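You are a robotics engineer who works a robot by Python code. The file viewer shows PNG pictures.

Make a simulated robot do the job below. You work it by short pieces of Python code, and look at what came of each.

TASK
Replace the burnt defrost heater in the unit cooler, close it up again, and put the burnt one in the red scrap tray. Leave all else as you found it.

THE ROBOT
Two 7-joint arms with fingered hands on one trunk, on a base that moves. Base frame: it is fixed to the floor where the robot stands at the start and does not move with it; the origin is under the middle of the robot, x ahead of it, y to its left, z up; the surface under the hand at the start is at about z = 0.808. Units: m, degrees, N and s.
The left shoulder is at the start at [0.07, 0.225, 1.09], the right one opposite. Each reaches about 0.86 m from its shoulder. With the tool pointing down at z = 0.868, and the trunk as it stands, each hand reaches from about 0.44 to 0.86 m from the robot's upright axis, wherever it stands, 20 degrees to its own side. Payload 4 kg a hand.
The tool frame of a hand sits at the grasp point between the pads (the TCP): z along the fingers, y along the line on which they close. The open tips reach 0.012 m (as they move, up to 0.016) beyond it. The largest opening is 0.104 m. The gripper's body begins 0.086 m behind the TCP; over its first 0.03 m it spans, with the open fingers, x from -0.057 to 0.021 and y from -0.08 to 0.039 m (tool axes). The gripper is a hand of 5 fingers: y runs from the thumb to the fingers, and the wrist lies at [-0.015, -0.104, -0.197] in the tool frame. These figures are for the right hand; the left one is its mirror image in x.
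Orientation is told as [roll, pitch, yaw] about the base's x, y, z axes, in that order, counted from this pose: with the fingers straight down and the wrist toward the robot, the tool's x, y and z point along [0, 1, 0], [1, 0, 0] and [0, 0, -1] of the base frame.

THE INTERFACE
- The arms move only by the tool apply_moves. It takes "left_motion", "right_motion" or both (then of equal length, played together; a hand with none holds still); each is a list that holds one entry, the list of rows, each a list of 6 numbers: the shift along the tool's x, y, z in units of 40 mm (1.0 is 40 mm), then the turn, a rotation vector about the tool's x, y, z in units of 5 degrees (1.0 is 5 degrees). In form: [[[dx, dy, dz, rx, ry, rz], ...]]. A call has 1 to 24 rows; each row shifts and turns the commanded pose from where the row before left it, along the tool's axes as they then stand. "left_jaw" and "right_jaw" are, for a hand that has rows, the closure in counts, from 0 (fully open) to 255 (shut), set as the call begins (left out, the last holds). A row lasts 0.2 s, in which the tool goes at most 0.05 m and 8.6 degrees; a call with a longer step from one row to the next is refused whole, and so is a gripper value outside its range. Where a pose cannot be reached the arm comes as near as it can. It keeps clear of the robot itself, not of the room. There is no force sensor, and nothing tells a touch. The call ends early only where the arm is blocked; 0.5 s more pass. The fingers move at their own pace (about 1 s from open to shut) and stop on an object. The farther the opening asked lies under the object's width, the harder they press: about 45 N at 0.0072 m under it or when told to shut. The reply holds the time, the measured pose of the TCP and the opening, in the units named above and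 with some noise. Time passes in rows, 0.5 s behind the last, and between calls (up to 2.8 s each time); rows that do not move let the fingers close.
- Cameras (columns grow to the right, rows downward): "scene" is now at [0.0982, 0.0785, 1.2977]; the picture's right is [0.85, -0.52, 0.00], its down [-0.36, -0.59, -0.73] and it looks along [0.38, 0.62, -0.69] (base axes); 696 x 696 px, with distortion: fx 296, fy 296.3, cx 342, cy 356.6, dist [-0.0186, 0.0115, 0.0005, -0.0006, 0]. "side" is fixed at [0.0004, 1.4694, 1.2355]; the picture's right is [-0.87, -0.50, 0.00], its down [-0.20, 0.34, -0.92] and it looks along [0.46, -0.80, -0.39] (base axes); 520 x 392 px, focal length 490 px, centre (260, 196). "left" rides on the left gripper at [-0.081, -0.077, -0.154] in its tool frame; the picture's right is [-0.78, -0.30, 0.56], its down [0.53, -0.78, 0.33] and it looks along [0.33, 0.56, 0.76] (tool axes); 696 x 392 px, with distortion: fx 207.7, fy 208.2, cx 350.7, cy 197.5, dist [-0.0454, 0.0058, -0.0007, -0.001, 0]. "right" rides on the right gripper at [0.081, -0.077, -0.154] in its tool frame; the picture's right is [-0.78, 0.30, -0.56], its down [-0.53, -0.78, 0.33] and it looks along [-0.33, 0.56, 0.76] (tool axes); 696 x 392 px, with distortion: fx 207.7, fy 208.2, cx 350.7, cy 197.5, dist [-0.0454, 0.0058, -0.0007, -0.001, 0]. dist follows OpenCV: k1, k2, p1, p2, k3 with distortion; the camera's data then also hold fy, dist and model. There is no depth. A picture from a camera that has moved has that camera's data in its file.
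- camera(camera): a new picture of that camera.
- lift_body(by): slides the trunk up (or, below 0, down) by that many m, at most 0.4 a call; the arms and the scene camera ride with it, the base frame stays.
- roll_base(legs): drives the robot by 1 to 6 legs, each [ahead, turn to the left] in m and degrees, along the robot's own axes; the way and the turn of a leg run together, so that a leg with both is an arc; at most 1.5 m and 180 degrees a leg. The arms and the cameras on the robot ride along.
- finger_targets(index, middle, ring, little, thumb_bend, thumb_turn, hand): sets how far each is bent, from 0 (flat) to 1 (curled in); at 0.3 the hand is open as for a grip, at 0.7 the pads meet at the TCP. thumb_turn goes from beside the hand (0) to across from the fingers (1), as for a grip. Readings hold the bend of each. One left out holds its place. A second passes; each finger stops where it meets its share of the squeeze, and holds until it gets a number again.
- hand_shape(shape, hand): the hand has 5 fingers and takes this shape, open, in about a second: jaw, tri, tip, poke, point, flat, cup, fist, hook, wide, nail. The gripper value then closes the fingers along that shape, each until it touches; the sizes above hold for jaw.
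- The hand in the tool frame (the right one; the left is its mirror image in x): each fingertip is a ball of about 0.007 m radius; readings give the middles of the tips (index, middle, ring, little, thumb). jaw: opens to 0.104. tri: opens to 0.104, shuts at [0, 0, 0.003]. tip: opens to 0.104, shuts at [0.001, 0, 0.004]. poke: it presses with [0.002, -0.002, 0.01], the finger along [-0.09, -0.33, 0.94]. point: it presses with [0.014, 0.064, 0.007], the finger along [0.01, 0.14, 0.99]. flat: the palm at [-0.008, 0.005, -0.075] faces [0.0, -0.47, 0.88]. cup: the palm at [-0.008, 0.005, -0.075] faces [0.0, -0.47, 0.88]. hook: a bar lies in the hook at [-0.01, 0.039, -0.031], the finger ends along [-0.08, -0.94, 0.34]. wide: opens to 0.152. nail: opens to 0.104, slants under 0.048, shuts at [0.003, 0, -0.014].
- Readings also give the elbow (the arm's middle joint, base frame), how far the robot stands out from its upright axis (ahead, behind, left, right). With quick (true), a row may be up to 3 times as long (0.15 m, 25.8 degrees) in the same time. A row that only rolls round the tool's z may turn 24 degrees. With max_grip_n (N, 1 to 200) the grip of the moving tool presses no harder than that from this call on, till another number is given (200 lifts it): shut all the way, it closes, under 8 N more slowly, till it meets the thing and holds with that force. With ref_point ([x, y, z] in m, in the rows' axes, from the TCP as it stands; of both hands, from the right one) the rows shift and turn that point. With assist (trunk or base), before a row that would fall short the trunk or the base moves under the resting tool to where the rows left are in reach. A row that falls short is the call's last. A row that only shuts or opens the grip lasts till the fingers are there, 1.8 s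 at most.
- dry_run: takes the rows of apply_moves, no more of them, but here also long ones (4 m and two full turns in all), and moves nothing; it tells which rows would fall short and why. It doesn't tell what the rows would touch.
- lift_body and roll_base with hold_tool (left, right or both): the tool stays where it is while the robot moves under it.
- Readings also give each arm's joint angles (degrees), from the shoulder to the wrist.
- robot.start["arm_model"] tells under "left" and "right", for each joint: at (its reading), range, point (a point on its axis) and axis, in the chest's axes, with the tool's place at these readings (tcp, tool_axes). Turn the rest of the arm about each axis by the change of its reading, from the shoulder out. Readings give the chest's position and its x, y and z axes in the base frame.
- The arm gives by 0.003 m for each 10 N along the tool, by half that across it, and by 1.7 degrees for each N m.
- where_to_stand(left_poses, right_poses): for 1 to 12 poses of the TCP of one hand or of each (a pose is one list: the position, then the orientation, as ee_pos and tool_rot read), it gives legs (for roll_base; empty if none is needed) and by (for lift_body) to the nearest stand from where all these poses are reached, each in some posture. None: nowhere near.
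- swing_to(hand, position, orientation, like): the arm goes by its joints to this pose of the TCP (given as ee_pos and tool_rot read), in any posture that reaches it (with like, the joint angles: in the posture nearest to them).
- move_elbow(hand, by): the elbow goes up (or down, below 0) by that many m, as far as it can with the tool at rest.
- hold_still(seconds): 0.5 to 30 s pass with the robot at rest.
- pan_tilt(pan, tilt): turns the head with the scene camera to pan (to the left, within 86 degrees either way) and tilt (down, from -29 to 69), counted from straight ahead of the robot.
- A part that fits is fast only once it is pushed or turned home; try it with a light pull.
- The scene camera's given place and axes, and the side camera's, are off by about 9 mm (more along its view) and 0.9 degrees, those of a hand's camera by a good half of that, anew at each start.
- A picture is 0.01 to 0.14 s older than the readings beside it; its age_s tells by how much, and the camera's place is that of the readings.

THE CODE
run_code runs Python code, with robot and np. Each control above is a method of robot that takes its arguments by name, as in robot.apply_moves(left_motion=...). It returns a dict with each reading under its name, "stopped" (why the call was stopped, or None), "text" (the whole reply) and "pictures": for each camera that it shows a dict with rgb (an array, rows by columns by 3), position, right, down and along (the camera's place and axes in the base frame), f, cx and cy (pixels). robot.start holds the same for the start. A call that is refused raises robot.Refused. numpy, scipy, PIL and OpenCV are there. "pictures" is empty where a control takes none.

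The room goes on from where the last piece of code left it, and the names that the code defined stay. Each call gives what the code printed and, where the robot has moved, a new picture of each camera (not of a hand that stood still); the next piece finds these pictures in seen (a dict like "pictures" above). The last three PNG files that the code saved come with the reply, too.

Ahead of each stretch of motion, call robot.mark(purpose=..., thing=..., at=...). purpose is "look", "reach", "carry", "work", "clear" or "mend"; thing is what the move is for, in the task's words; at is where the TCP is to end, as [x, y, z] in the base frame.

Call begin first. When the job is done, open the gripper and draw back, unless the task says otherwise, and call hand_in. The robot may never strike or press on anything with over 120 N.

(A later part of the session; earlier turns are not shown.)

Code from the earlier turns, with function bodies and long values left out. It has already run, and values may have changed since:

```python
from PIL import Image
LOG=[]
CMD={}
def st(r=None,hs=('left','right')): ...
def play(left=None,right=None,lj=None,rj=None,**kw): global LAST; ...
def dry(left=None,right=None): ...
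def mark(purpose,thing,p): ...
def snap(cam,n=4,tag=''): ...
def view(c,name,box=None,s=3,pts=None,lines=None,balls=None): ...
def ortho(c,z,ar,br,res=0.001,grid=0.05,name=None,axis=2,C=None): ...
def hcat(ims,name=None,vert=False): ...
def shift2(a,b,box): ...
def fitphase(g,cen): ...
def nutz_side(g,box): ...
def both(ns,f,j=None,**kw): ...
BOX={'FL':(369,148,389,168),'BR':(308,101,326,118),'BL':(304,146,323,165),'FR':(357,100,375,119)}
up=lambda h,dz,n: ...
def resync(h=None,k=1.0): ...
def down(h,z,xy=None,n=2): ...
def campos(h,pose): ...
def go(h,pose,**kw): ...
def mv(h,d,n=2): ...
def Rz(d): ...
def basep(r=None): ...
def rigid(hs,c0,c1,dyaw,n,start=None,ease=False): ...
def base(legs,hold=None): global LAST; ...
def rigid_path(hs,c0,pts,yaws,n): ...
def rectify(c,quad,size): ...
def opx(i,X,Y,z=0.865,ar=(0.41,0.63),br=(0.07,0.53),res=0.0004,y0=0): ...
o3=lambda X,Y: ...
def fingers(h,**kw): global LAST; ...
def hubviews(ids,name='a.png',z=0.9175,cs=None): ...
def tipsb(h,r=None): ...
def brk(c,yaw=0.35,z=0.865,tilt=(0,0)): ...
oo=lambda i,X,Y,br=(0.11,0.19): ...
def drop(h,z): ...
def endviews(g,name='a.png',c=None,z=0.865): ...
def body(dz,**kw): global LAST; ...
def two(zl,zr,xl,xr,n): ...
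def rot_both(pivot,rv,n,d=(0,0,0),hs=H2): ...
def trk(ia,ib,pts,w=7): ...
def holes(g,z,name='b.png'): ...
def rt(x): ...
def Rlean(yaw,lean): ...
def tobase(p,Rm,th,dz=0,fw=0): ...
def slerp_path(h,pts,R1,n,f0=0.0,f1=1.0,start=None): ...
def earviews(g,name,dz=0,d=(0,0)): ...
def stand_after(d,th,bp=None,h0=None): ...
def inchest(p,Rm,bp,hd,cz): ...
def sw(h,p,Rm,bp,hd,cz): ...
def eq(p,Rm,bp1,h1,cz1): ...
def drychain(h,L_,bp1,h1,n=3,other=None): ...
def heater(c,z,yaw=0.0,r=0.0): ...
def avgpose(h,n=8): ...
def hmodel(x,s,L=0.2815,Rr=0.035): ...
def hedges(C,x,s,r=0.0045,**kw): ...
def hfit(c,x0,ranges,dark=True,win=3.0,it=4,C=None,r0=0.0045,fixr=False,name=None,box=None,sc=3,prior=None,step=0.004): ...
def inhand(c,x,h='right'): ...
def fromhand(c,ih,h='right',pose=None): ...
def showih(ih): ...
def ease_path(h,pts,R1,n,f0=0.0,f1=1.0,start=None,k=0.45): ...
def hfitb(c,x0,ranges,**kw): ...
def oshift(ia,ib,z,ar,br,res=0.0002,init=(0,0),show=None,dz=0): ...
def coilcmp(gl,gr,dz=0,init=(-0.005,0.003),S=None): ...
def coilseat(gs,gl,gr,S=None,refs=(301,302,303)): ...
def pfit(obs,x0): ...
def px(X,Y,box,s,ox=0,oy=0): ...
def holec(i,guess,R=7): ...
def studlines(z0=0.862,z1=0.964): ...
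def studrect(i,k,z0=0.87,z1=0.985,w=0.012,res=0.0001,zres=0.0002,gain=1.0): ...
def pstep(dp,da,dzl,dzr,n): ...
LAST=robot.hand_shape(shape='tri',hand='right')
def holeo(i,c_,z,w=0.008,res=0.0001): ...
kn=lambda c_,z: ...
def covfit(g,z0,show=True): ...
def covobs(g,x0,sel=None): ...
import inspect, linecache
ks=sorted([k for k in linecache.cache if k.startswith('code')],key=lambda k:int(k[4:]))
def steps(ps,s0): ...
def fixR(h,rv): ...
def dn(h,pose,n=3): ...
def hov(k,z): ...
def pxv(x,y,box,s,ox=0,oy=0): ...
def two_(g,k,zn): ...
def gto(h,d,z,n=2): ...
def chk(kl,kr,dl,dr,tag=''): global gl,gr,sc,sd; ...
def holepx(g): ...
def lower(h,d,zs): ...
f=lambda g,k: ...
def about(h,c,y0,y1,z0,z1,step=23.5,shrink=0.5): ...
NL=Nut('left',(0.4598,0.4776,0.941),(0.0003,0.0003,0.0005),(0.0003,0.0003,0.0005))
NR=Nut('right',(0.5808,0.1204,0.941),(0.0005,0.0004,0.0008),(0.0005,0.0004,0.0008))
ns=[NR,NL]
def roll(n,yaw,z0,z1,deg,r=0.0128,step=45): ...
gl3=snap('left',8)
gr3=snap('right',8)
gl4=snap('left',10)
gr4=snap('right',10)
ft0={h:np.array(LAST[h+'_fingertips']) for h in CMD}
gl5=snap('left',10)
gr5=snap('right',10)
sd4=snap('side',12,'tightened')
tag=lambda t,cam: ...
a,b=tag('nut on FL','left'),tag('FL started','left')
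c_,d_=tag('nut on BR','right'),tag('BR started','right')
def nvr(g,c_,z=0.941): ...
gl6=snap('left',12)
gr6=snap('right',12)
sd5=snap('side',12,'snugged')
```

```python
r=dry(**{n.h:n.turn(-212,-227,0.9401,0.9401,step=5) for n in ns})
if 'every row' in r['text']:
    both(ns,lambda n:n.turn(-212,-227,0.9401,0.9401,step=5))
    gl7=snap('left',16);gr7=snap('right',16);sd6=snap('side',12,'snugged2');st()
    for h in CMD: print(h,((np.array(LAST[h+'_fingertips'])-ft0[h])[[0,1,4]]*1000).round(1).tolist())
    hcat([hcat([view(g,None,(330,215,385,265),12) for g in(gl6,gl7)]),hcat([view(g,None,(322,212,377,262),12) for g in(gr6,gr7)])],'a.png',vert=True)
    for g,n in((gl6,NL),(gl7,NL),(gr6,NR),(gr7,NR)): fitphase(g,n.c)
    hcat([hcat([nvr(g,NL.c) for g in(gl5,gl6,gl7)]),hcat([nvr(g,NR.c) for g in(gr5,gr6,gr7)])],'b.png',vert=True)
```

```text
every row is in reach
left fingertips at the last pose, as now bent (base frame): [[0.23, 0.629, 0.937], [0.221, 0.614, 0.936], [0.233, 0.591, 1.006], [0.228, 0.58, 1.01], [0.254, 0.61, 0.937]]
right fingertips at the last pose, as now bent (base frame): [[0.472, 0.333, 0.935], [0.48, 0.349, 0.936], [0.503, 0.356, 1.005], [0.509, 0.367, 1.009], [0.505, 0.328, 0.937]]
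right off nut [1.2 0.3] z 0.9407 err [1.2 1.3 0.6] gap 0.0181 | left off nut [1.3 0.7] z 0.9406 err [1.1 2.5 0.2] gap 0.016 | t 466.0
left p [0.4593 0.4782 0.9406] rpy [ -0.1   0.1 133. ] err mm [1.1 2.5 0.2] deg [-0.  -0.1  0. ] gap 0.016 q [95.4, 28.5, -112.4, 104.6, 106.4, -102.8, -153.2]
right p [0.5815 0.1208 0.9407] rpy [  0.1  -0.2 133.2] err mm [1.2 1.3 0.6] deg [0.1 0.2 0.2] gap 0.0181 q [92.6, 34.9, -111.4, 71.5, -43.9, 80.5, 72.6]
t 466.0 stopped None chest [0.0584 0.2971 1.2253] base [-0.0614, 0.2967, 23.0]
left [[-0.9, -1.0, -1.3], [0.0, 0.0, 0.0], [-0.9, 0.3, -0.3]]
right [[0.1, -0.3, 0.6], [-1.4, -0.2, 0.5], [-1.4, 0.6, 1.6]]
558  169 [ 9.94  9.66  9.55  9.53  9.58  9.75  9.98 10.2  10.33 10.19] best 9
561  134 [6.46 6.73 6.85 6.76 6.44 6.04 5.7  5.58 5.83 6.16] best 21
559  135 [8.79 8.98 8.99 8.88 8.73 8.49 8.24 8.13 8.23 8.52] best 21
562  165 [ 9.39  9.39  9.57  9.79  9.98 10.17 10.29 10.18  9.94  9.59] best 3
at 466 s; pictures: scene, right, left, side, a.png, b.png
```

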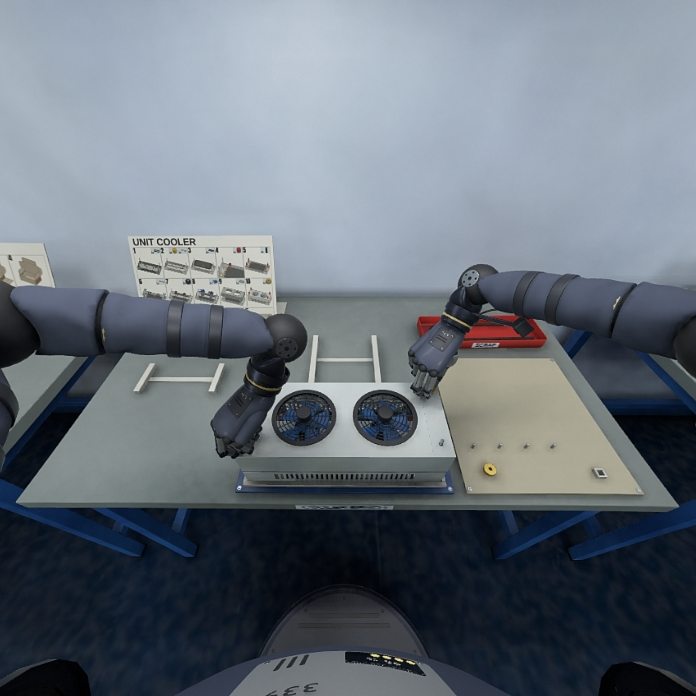

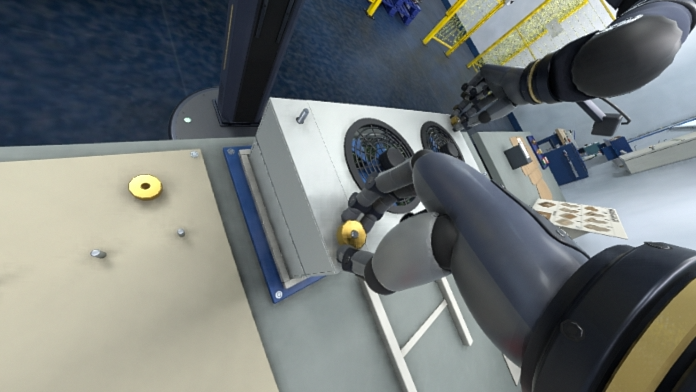

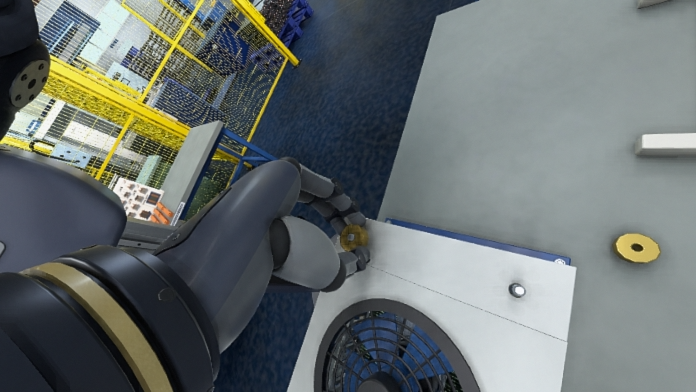

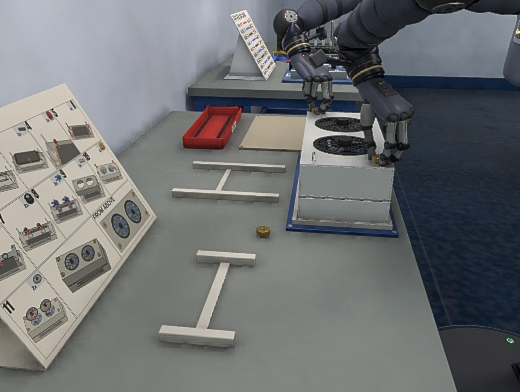

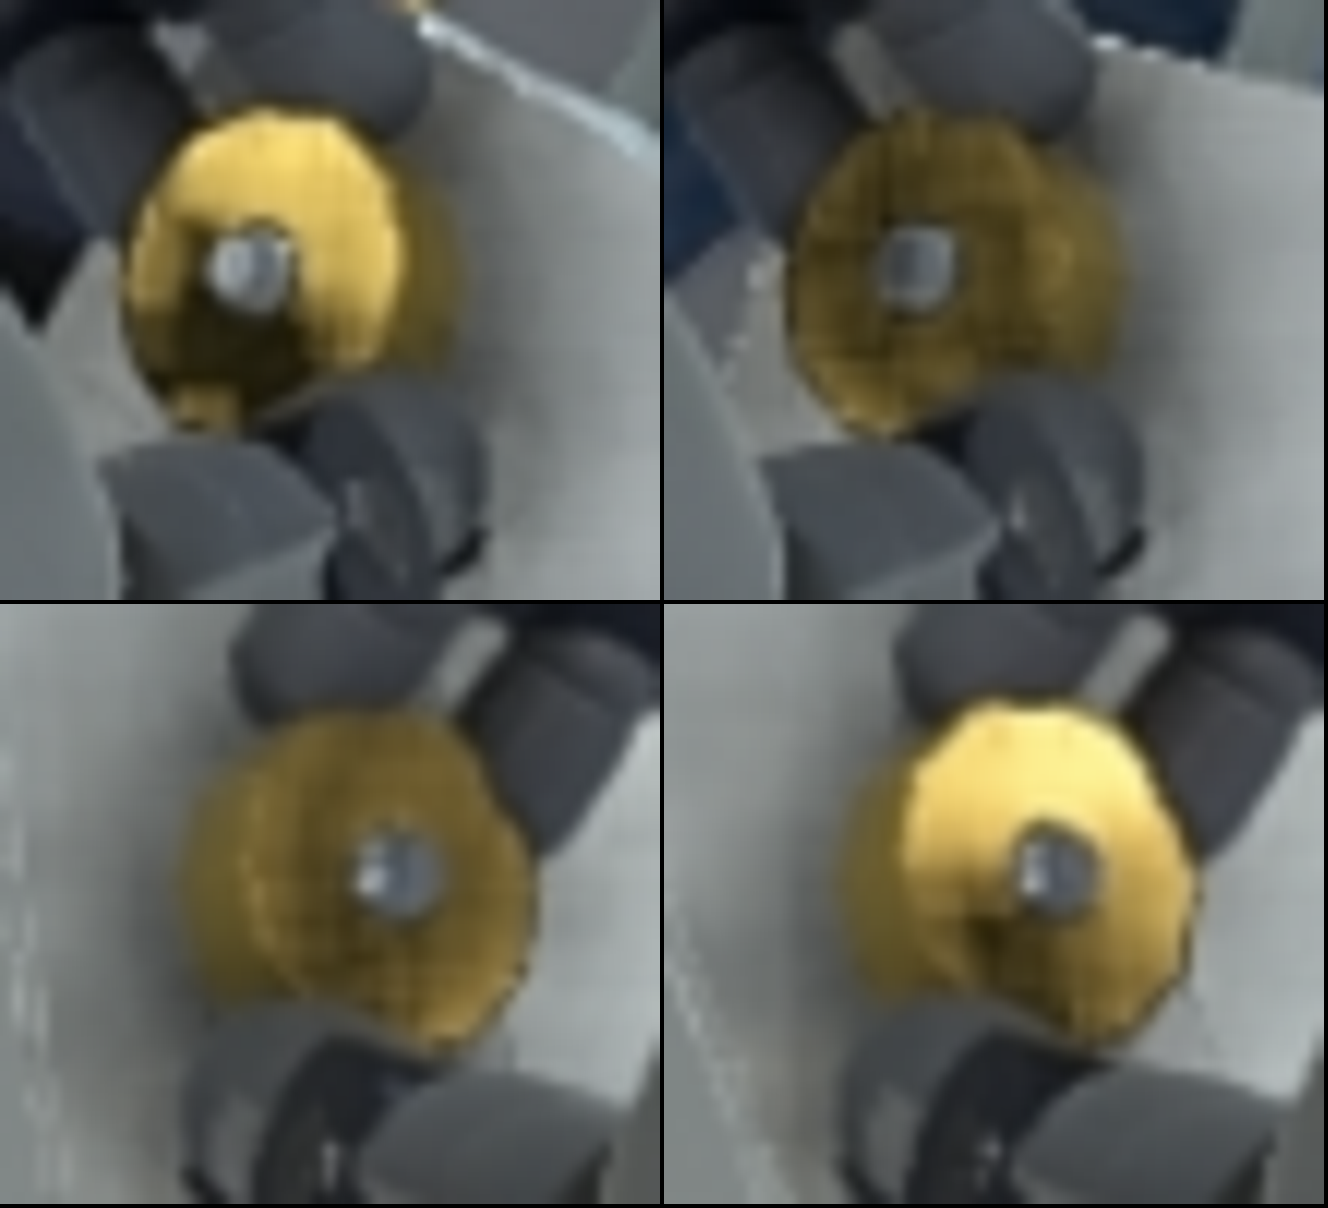

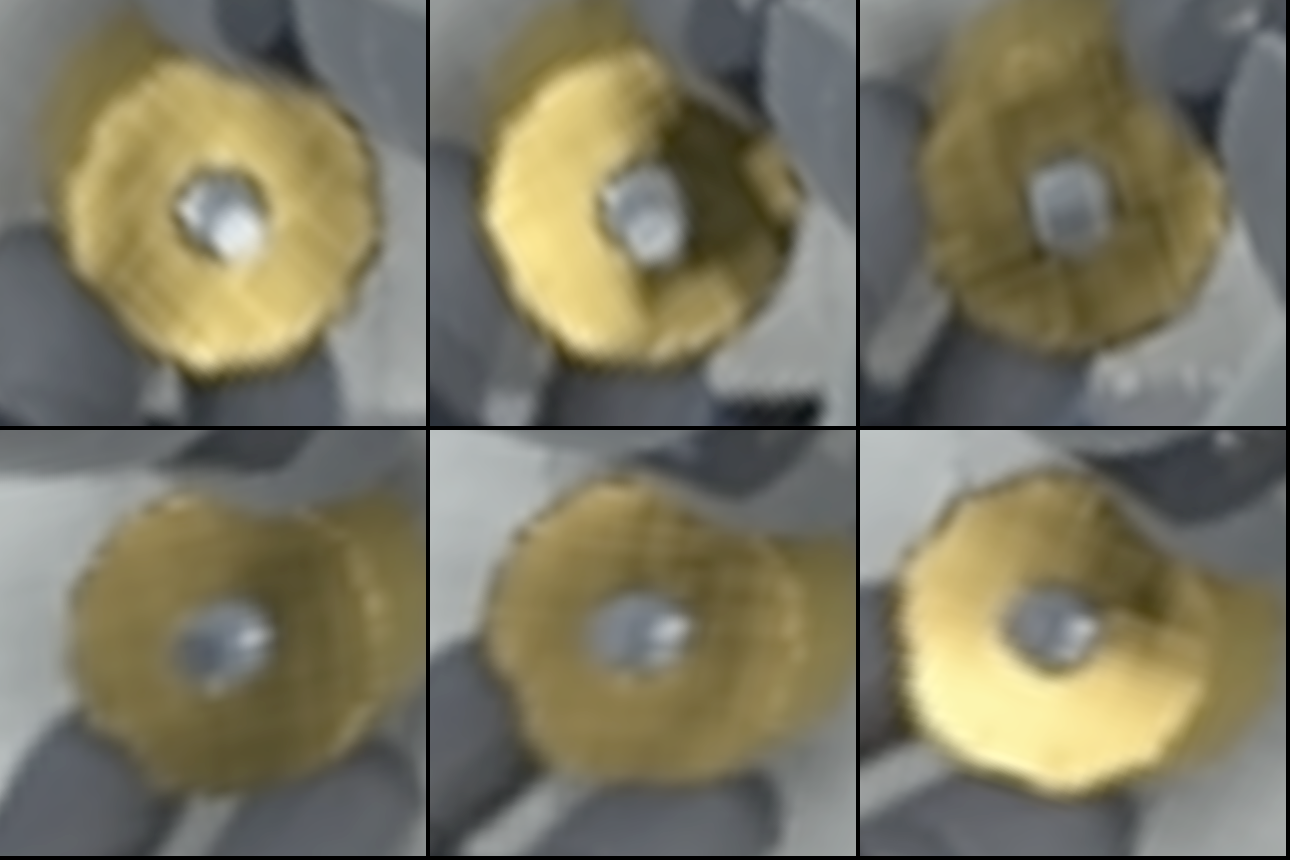

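```python
def cen_view(g,n,z,w=0.016,res=0.00007):
    im=ortho(g,z,(n.c[0]-w,n.c[0]+w),(n.c[1]-w,n.c[1]+w),res=res,grid=0);return im
hcat([hcat([view(g,None,(335,220,377,258),14) for g in(LOG[91],gl5)]),hcat([view(g,None,(330,217,372,255),14) for g in(LOG[92],gr5)])],'a.png',vert=True)
for i,n in((89,NL),(91,NL),(90,NR),(92,NR),(94,NL),(95,NR)): fitphase(LOG[i],n.c)
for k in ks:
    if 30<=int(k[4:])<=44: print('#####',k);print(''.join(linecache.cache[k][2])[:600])
```

```text
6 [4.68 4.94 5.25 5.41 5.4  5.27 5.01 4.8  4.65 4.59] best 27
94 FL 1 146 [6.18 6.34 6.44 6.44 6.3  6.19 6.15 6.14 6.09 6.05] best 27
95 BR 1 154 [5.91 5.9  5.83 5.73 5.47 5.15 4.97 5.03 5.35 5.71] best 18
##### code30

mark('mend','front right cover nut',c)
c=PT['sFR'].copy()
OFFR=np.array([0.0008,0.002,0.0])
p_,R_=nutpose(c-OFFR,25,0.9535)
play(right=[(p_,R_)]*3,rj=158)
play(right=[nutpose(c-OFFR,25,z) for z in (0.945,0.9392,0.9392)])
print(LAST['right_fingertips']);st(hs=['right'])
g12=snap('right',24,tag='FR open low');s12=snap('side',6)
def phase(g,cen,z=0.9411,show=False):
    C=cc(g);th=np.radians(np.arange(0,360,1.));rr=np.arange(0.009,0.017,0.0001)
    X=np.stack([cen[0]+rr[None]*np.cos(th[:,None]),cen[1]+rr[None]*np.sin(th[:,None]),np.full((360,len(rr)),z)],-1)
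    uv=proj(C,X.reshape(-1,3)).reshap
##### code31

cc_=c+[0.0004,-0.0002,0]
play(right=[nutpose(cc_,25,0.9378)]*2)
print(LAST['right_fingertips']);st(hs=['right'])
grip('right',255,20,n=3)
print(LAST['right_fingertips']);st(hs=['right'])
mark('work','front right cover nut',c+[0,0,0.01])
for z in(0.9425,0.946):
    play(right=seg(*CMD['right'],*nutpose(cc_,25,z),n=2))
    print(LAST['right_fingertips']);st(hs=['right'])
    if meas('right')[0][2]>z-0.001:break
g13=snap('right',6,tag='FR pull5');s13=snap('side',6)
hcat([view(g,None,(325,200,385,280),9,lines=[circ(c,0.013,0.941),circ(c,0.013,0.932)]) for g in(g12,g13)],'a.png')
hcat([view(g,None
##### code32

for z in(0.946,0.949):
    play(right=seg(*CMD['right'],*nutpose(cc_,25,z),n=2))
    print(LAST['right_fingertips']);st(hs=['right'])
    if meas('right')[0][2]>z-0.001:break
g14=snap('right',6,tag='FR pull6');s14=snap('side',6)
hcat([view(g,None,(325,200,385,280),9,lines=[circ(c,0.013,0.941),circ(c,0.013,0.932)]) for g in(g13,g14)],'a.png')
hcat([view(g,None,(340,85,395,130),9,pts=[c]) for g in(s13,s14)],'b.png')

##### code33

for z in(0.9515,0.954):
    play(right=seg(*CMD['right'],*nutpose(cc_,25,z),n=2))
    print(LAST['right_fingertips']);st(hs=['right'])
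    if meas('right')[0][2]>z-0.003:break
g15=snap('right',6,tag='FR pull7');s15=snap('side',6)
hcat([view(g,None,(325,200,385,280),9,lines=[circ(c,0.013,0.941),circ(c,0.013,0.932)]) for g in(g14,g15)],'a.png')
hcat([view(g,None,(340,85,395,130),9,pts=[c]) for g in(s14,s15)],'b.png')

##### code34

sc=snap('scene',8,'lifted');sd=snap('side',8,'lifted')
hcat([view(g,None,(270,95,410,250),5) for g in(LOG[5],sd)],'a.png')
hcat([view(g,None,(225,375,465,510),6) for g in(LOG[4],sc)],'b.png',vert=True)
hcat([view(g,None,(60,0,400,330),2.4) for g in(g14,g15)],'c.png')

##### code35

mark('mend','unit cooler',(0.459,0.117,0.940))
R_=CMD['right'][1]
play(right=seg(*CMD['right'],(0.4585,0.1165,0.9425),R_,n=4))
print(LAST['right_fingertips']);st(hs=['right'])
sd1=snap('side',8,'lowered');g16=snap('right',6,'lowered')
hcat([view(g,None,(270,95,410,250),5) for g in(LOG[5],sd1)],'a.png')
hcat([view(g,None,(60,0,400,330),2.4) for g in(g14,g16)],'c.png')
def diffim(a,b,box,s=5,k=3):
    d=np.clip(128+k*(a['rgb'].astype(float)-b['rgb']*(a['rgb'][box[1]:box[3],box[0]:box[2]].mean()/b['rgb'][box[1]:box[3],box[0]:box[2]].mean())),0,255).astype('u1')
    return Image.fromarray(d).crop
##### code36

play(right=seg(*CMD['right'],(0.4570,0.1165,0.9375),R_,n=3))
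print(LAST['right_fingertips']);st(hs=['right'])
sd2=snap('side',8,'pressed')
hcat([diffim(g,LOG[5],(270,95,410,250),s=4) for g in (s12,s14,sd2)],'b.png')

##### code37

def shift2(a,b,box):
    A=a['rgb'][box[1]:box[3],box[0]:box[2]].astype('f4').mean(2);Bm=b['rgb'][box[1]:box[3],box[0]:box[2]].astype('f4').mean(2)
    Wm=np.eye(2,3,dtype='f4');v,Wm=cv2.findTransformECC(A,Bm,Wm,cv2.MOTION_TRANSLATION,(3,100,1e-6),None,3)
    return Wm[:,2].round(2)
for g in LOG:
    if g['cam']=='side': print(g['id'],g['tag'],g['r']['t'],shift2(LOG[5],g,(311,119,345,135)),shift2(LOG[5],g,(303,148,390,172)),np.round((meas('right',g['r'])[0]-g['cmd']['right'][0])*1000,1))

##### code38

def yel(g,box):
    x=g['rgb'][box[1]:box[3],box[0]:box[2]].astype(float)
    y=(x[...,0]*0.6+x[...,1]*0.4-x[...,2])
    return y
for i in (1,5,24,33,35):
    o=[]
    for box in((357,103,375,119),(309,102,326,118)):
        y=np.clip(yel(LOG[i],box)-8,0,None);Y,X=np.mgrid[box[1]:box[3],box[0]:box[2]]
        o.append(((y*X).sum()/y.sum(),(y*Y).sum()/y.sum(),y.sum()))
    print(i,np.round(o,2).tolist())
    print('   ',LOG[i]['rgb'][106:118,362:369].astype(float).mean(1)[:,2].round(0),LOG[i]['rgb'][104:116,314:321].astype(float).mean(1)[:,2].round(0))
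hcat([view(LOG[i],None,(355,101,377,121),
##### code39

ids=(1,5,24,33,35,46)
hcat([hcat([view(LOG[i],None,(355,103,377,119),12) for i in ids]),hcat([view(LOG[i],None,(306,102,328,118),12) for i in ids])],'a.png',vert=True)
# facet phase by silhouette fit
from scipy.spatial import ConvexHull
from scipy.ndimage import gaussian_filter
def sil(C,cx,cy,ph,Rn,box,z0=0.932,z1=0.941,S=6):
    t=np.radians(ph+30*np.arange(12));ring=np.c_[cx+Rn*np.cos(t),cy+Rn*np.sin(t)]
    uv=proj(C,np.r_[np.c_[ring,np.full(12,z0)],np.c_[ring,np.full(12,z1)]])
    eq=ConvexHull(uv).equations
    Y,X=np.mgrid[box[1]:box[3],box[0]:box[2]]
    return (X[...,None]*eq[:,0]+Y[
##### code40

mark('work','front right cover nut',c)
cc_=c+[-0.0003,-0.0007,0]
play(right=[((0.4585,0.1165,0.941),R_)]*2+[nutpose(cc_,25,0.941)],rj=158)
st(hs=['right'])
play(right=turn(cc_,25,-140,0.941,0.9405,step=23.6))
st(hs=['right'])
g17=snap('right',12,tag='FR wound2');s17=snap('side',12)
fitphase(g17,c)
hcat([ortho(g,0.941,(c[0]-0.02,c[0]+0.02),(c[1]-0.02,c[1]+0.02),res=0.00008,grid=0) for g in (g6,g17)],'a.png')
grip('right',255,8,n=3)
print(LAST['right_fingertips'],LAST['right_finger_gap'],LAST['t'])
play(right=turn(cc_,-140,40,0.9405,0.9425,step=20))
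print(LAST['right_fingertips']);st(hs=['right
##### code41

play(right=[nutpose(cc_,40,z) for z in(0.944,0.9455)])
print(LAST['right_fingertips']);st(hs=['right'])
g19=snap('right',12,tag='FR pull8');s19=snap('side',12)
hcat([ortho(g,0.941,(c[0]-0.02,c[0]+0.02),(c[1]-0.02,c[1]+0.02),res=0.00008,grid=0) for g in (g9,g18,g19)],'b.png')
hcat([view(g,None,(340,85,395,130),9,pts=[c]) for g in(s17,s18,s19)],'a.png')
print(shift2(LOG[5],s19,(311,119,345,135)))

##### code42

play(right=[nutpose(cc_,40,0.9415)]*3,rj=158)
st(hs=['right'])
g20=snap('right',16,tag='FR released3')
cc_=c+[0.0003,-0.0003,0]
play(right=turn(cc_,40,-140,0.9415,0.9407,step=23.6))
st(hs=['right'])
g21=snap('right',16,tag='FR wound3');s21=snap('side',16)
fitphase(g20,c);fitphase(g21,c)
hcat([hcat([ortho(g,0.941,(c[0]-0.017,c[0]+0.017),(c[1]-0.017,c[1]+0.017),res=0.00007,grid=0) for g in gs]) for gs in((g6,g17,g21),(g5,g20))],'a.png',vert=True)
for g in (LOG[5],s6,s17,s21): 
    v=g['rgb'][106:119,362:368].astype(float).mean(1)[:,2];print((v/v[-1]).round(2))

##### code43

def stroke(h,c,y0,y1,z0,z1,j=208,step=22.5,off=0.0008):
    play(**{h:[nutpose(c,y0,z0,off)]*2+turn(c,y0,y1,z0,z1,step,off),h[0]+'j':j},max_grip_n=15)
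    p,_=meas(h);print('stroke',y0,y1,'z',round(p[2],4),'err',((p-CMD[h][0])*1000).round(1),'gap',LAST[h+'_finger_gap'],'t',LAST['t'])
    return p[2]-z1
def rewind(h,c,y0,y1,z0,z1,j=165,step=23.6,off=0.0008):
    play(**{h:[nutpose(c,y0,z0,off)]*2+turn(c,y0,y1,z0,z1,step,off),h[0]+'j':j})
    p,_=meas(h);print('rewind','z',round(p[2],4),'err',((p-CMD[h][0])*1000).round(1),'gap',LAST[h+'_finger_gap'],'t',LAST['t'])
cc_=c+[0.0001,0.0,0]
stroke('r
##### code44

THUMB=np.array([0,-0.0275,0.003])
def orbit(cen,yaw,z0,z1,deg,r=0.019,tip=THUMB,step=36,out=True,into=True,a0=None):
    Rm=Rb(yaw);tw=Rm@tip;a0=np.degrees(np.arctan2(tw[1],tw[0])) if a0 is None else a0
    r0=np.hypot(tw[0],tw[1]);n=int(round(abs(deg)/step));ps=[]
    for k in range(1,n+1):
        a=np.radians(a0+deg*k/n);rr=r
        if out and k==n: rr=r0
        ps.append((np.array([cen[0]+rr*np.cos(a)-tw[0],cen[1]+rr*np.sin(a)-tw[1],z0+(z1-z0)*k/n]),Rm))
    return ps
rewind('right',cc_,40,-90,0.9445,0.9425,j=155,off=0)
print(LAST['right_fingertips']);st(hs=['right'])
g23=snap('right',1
at 466 s; pictures: a.png
```

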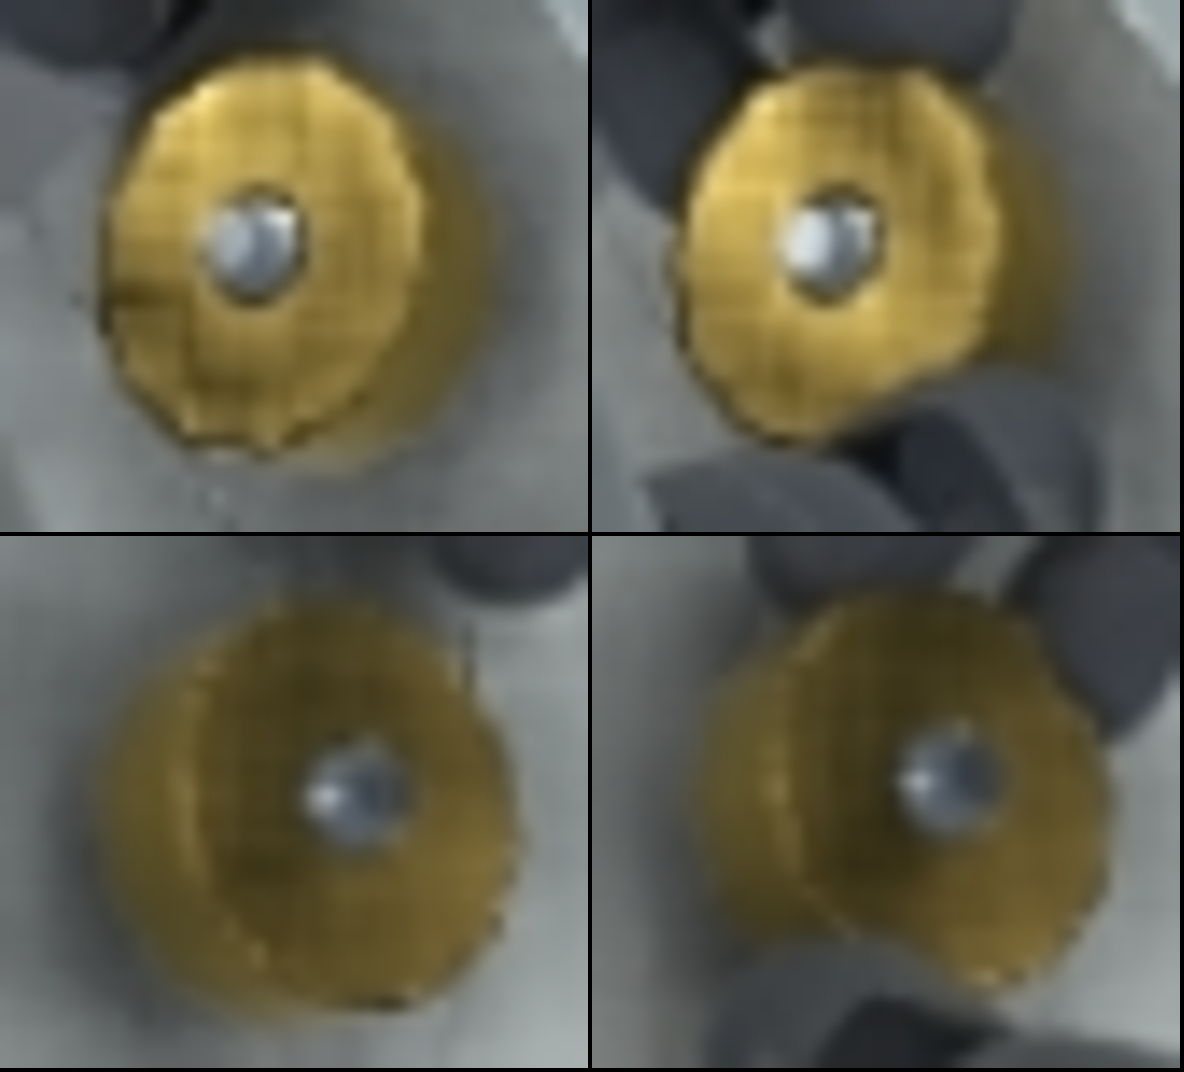

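```python
for n in ns: n.e0=n.e1=np.array([0.0005,0.0008,0.0001])
NL.c[:2]=(0.4586,0.4772)
both(ns,lambda n:[n.pose(-227,0.9403,0.0004)]*4+n.turn(-227,-135,0.9403,0.9403,off=0),j=165)
glA=snap('left',16,'open -135');grA=snap('right',16,'open -135');sdA=snap('side',16,'open -135')
fitphase(glA,NL.c);fitphase(grA,NR.c)
hcat([nvr(glA,NL.c),nvr(grA,NR.c)],'a.png')
print([nutz_side(sdA,BOX[k]) for k in('FL','BR')])
```

```text
right off nut [ 0.6 -0.7] z 0.9415 err [1.1 0.1 1.3] gap 0.0364 | left off nut [-0.8 -0.6] z 0.9409 err [-0.3  0.2  0.7] gap 0.031 | t 468.9
564 open -135 143 [6.32 6.34 6.39 6.39 6.33 6.26 6.17 6.2  6.24 6.3 ] best 18
565 open -135 161 [5.77 5.95 6.22 6.25 6.28 6.3  6.18 5.96 5.79 5.72] best 27
[159.44, 110.47]
at 469 s; pictures: scene, right, left, side, a.png
```

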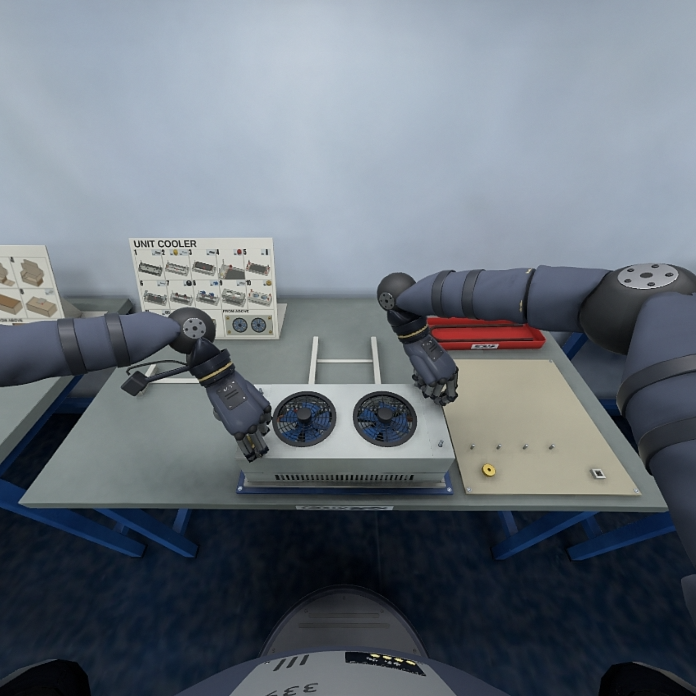

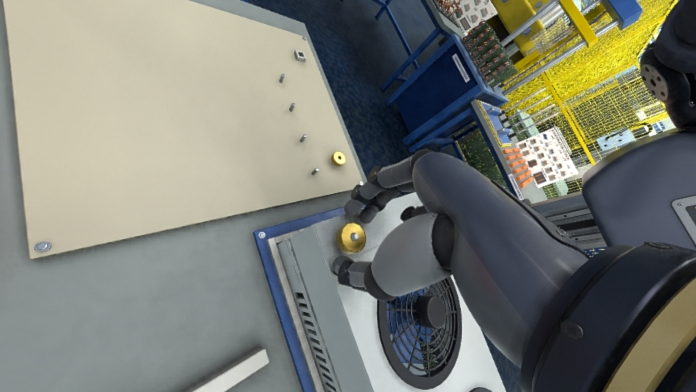

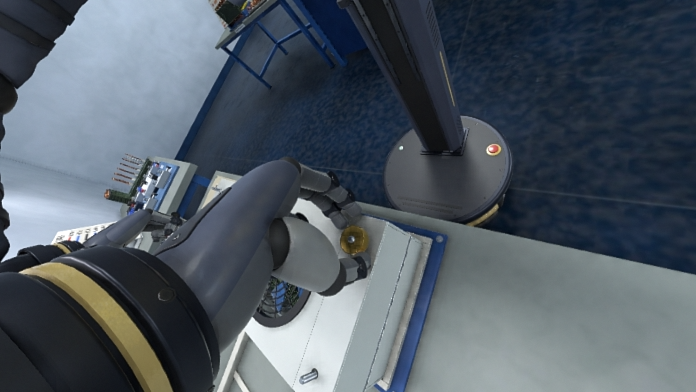

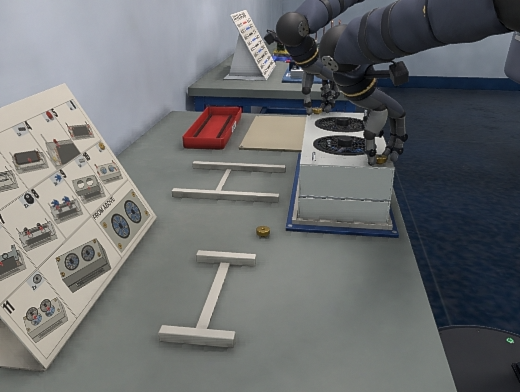

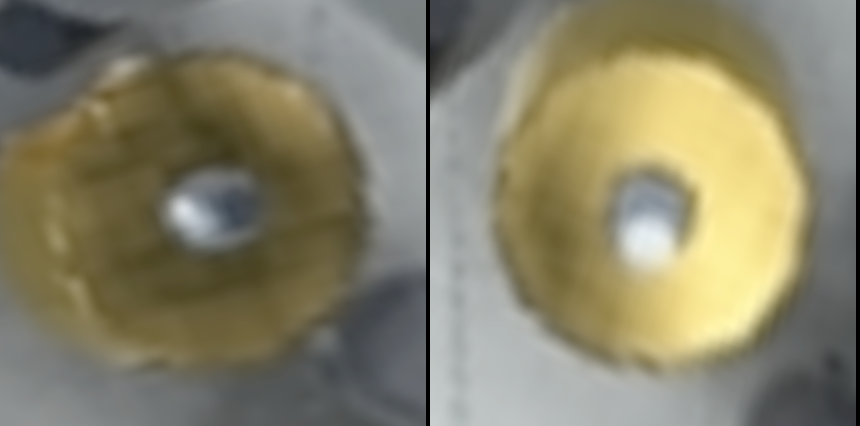

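```python
both(ns,lambda n:[n.pose(-135,0.9398)]*4+n.turn(-135,-210,0.9398,0.9398,step=15),j=245,max_grip_n=22)
glB=snap('left',16,'B -210');grB=snap('right',16,'B -210');sdB=snap('side',16,'B')
for h in CMD: print(h,((np.array(LAST[h+'_fingertips'])-ft0[h])[[0,1,4]]*1000).round(1).tolist())
fitphase(glB,NL.c);fitphase(grB,NR.c)
hcat([hcat([view(g,None,(330,215,385,265),12) for g in(gl6,glB)]),hcat([view(g,None,(322,212,377,262),12) for g in(gr6,grB)])],'a.png',vert=True)
print([nutz_side(sdB,BOX[k]) for k in('FL','BR')]);st()
```

```text
right off nut [-1.3 -5.4] z 0.9403 err [-1.5 -4.2  0.6] gap 0.0159 | left off nut [ 2.4 -2.8] z 0.9438 err [ 2.2 -1.6  4.1] gap 0.0155 | t 471.4
left [[-0.9, 0.4, -1.1], [1.1, -2.1, -1.9], [-10.6, 14.5, -4.5]]
right [[0.1, -5.8, -0.8], [1.6, 3.0, 1.8], [-7.0, 1.4, 0.3]]
567 B -210 27 [1.06 1.29 1.32 1.09 1.11 1.1  1.1  1.76 1.75 1.26] best 0
568 B -210 110 [7.81 7.8  8.12 6.93 7.1  7.75 7.27 6.71 6.48 6.25] best 27
[160.48, 110.62]
left p [0.461  0.4744 0.9438] rpy [ -0.8   0.5 150.2] err mm [ 2.2 -1.6  4.1] deg [ 0.4 -0.8  0.2] gap 0.0155 q [91.0, 31.1, -109.0, 100.2, 109.5, -100.9, -142.1]
right p [0.579  0.1151 0.9403] rpy [  0.   -0.3 150.3] err mm [-1.5 -4.2  0.6] deg [0.1 0.3 0.3] gap 0.0159 q [89.1, 29.9, -109.1, 65.7, -49.3, 90.2, 59.2]
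t 471.4 stopped None chest [0.0572 0.294  1.2408] base [-0.0614, 0.2967, 23.0]
at 471 s; pictures: scene, right, left, side, a.png
```

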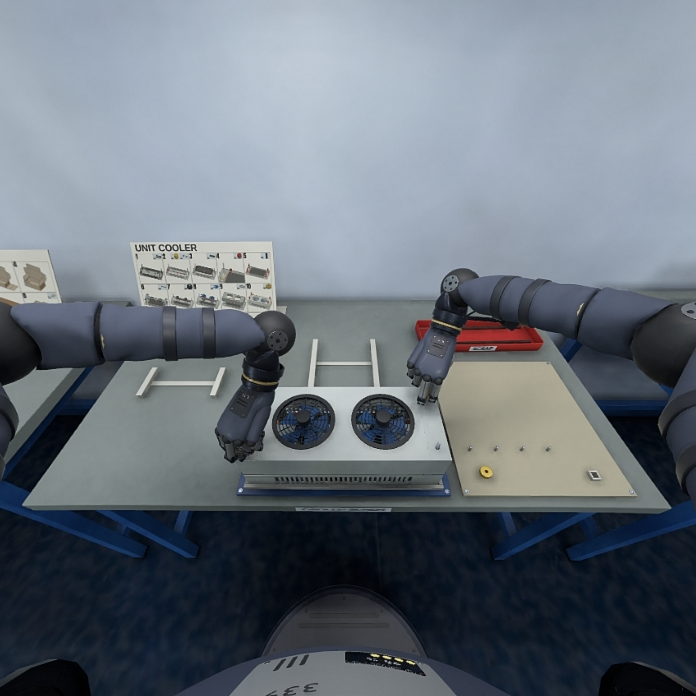

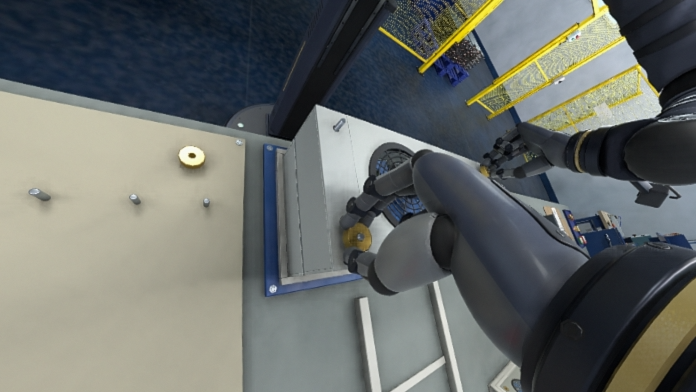

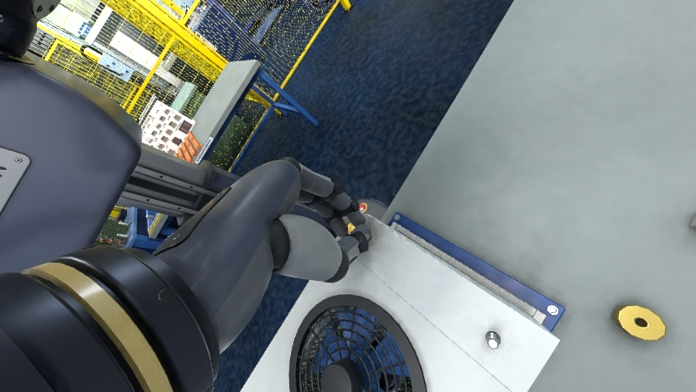

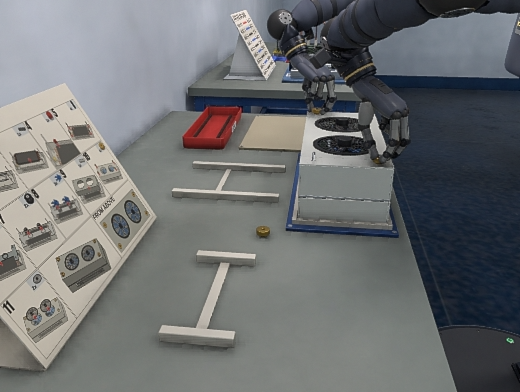

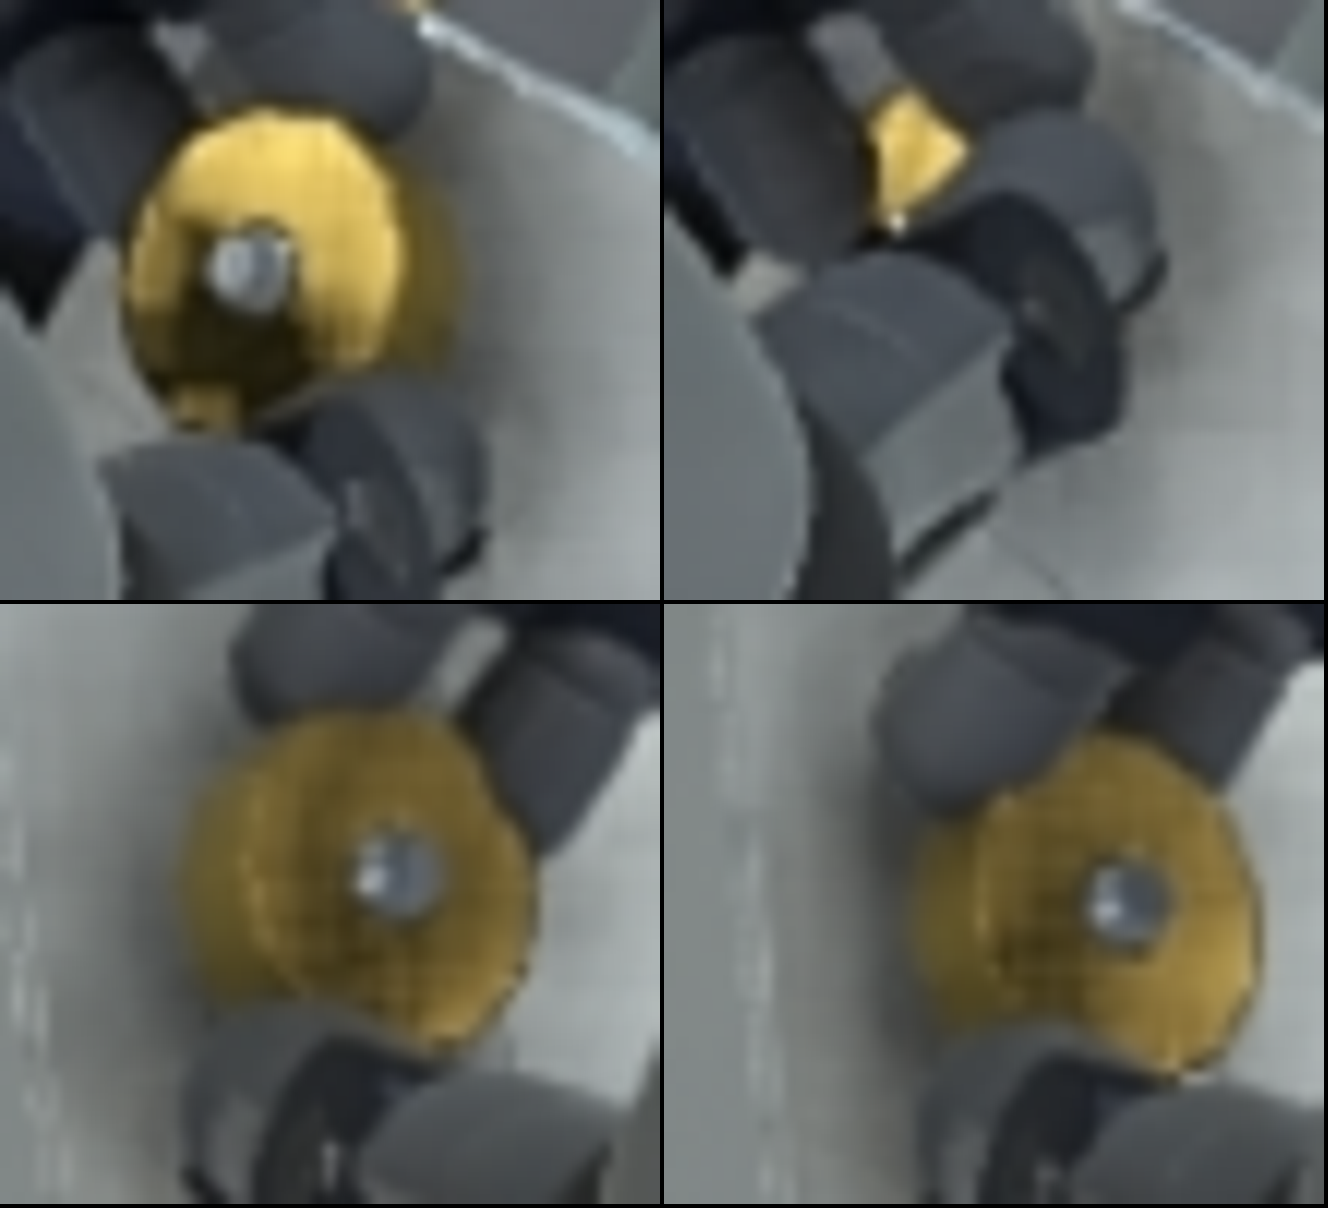

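```python
mark('clear','back right and front left cover nuts',(0.58,0.12,0.96))
pL,RL=CMD['left'];pR,RR=CMD['right']
play(left=[(pL+[0,0,0.002],RL)]*3+[(pL+[0,0,0.008],RL),(pL+[0,0,0.02],RL)],right=[(pR,RR)]*3+[(pR+[0,0,0.006],RR),(pR+[0,0,0.02],RR)],lj=150,rj=150);st()
sd=snap('side',12,'pair1 done');gl=snap('left',10,'FL done');gr=snap('right',10,'BR done')
print([nutz_side(sd,BOX[k]) for k in('FL','BR')],shift2(LOG[5],sd,(322,135,362,158)))
hcat([nvr(gl,NL.c),nvr(gr,NR.c)],'a.png')
hcat([view(g,None,(290,90,410,175),6) for g in(sd,LOG[5])],'b.png')
```

```text
left p [0.458  0.4757 0.9592] rpy [  0.   -0.1 149.9] err mm [-0.8 -0.3 -0.5] deg [ 0.1  0.1 -0.1] gap 0.0449 q [92.1, 31.6, -107.8, 101.1, 111.4, -102.6, -141.7]
right p [0.5802 0.1188 0.9592] rpy [ -0.1   0.  150. ] err mm [-0.3 -0.5 -0.5] deg [ 0.1 -0.1  0. ] gap 0.0431 q [91.0, 30.6, -108.4, 67.1, -48.8, 91.0, 60.9]
t 472.9 stopped None chest [0.0589 0.2971 1.2405] base [-0.0614, 0.2967, 23.0]
[159.34, 110.72] [-0.64  0.12]
at 473 s; pictures: scene, right, left, side, a.png, b.png
```

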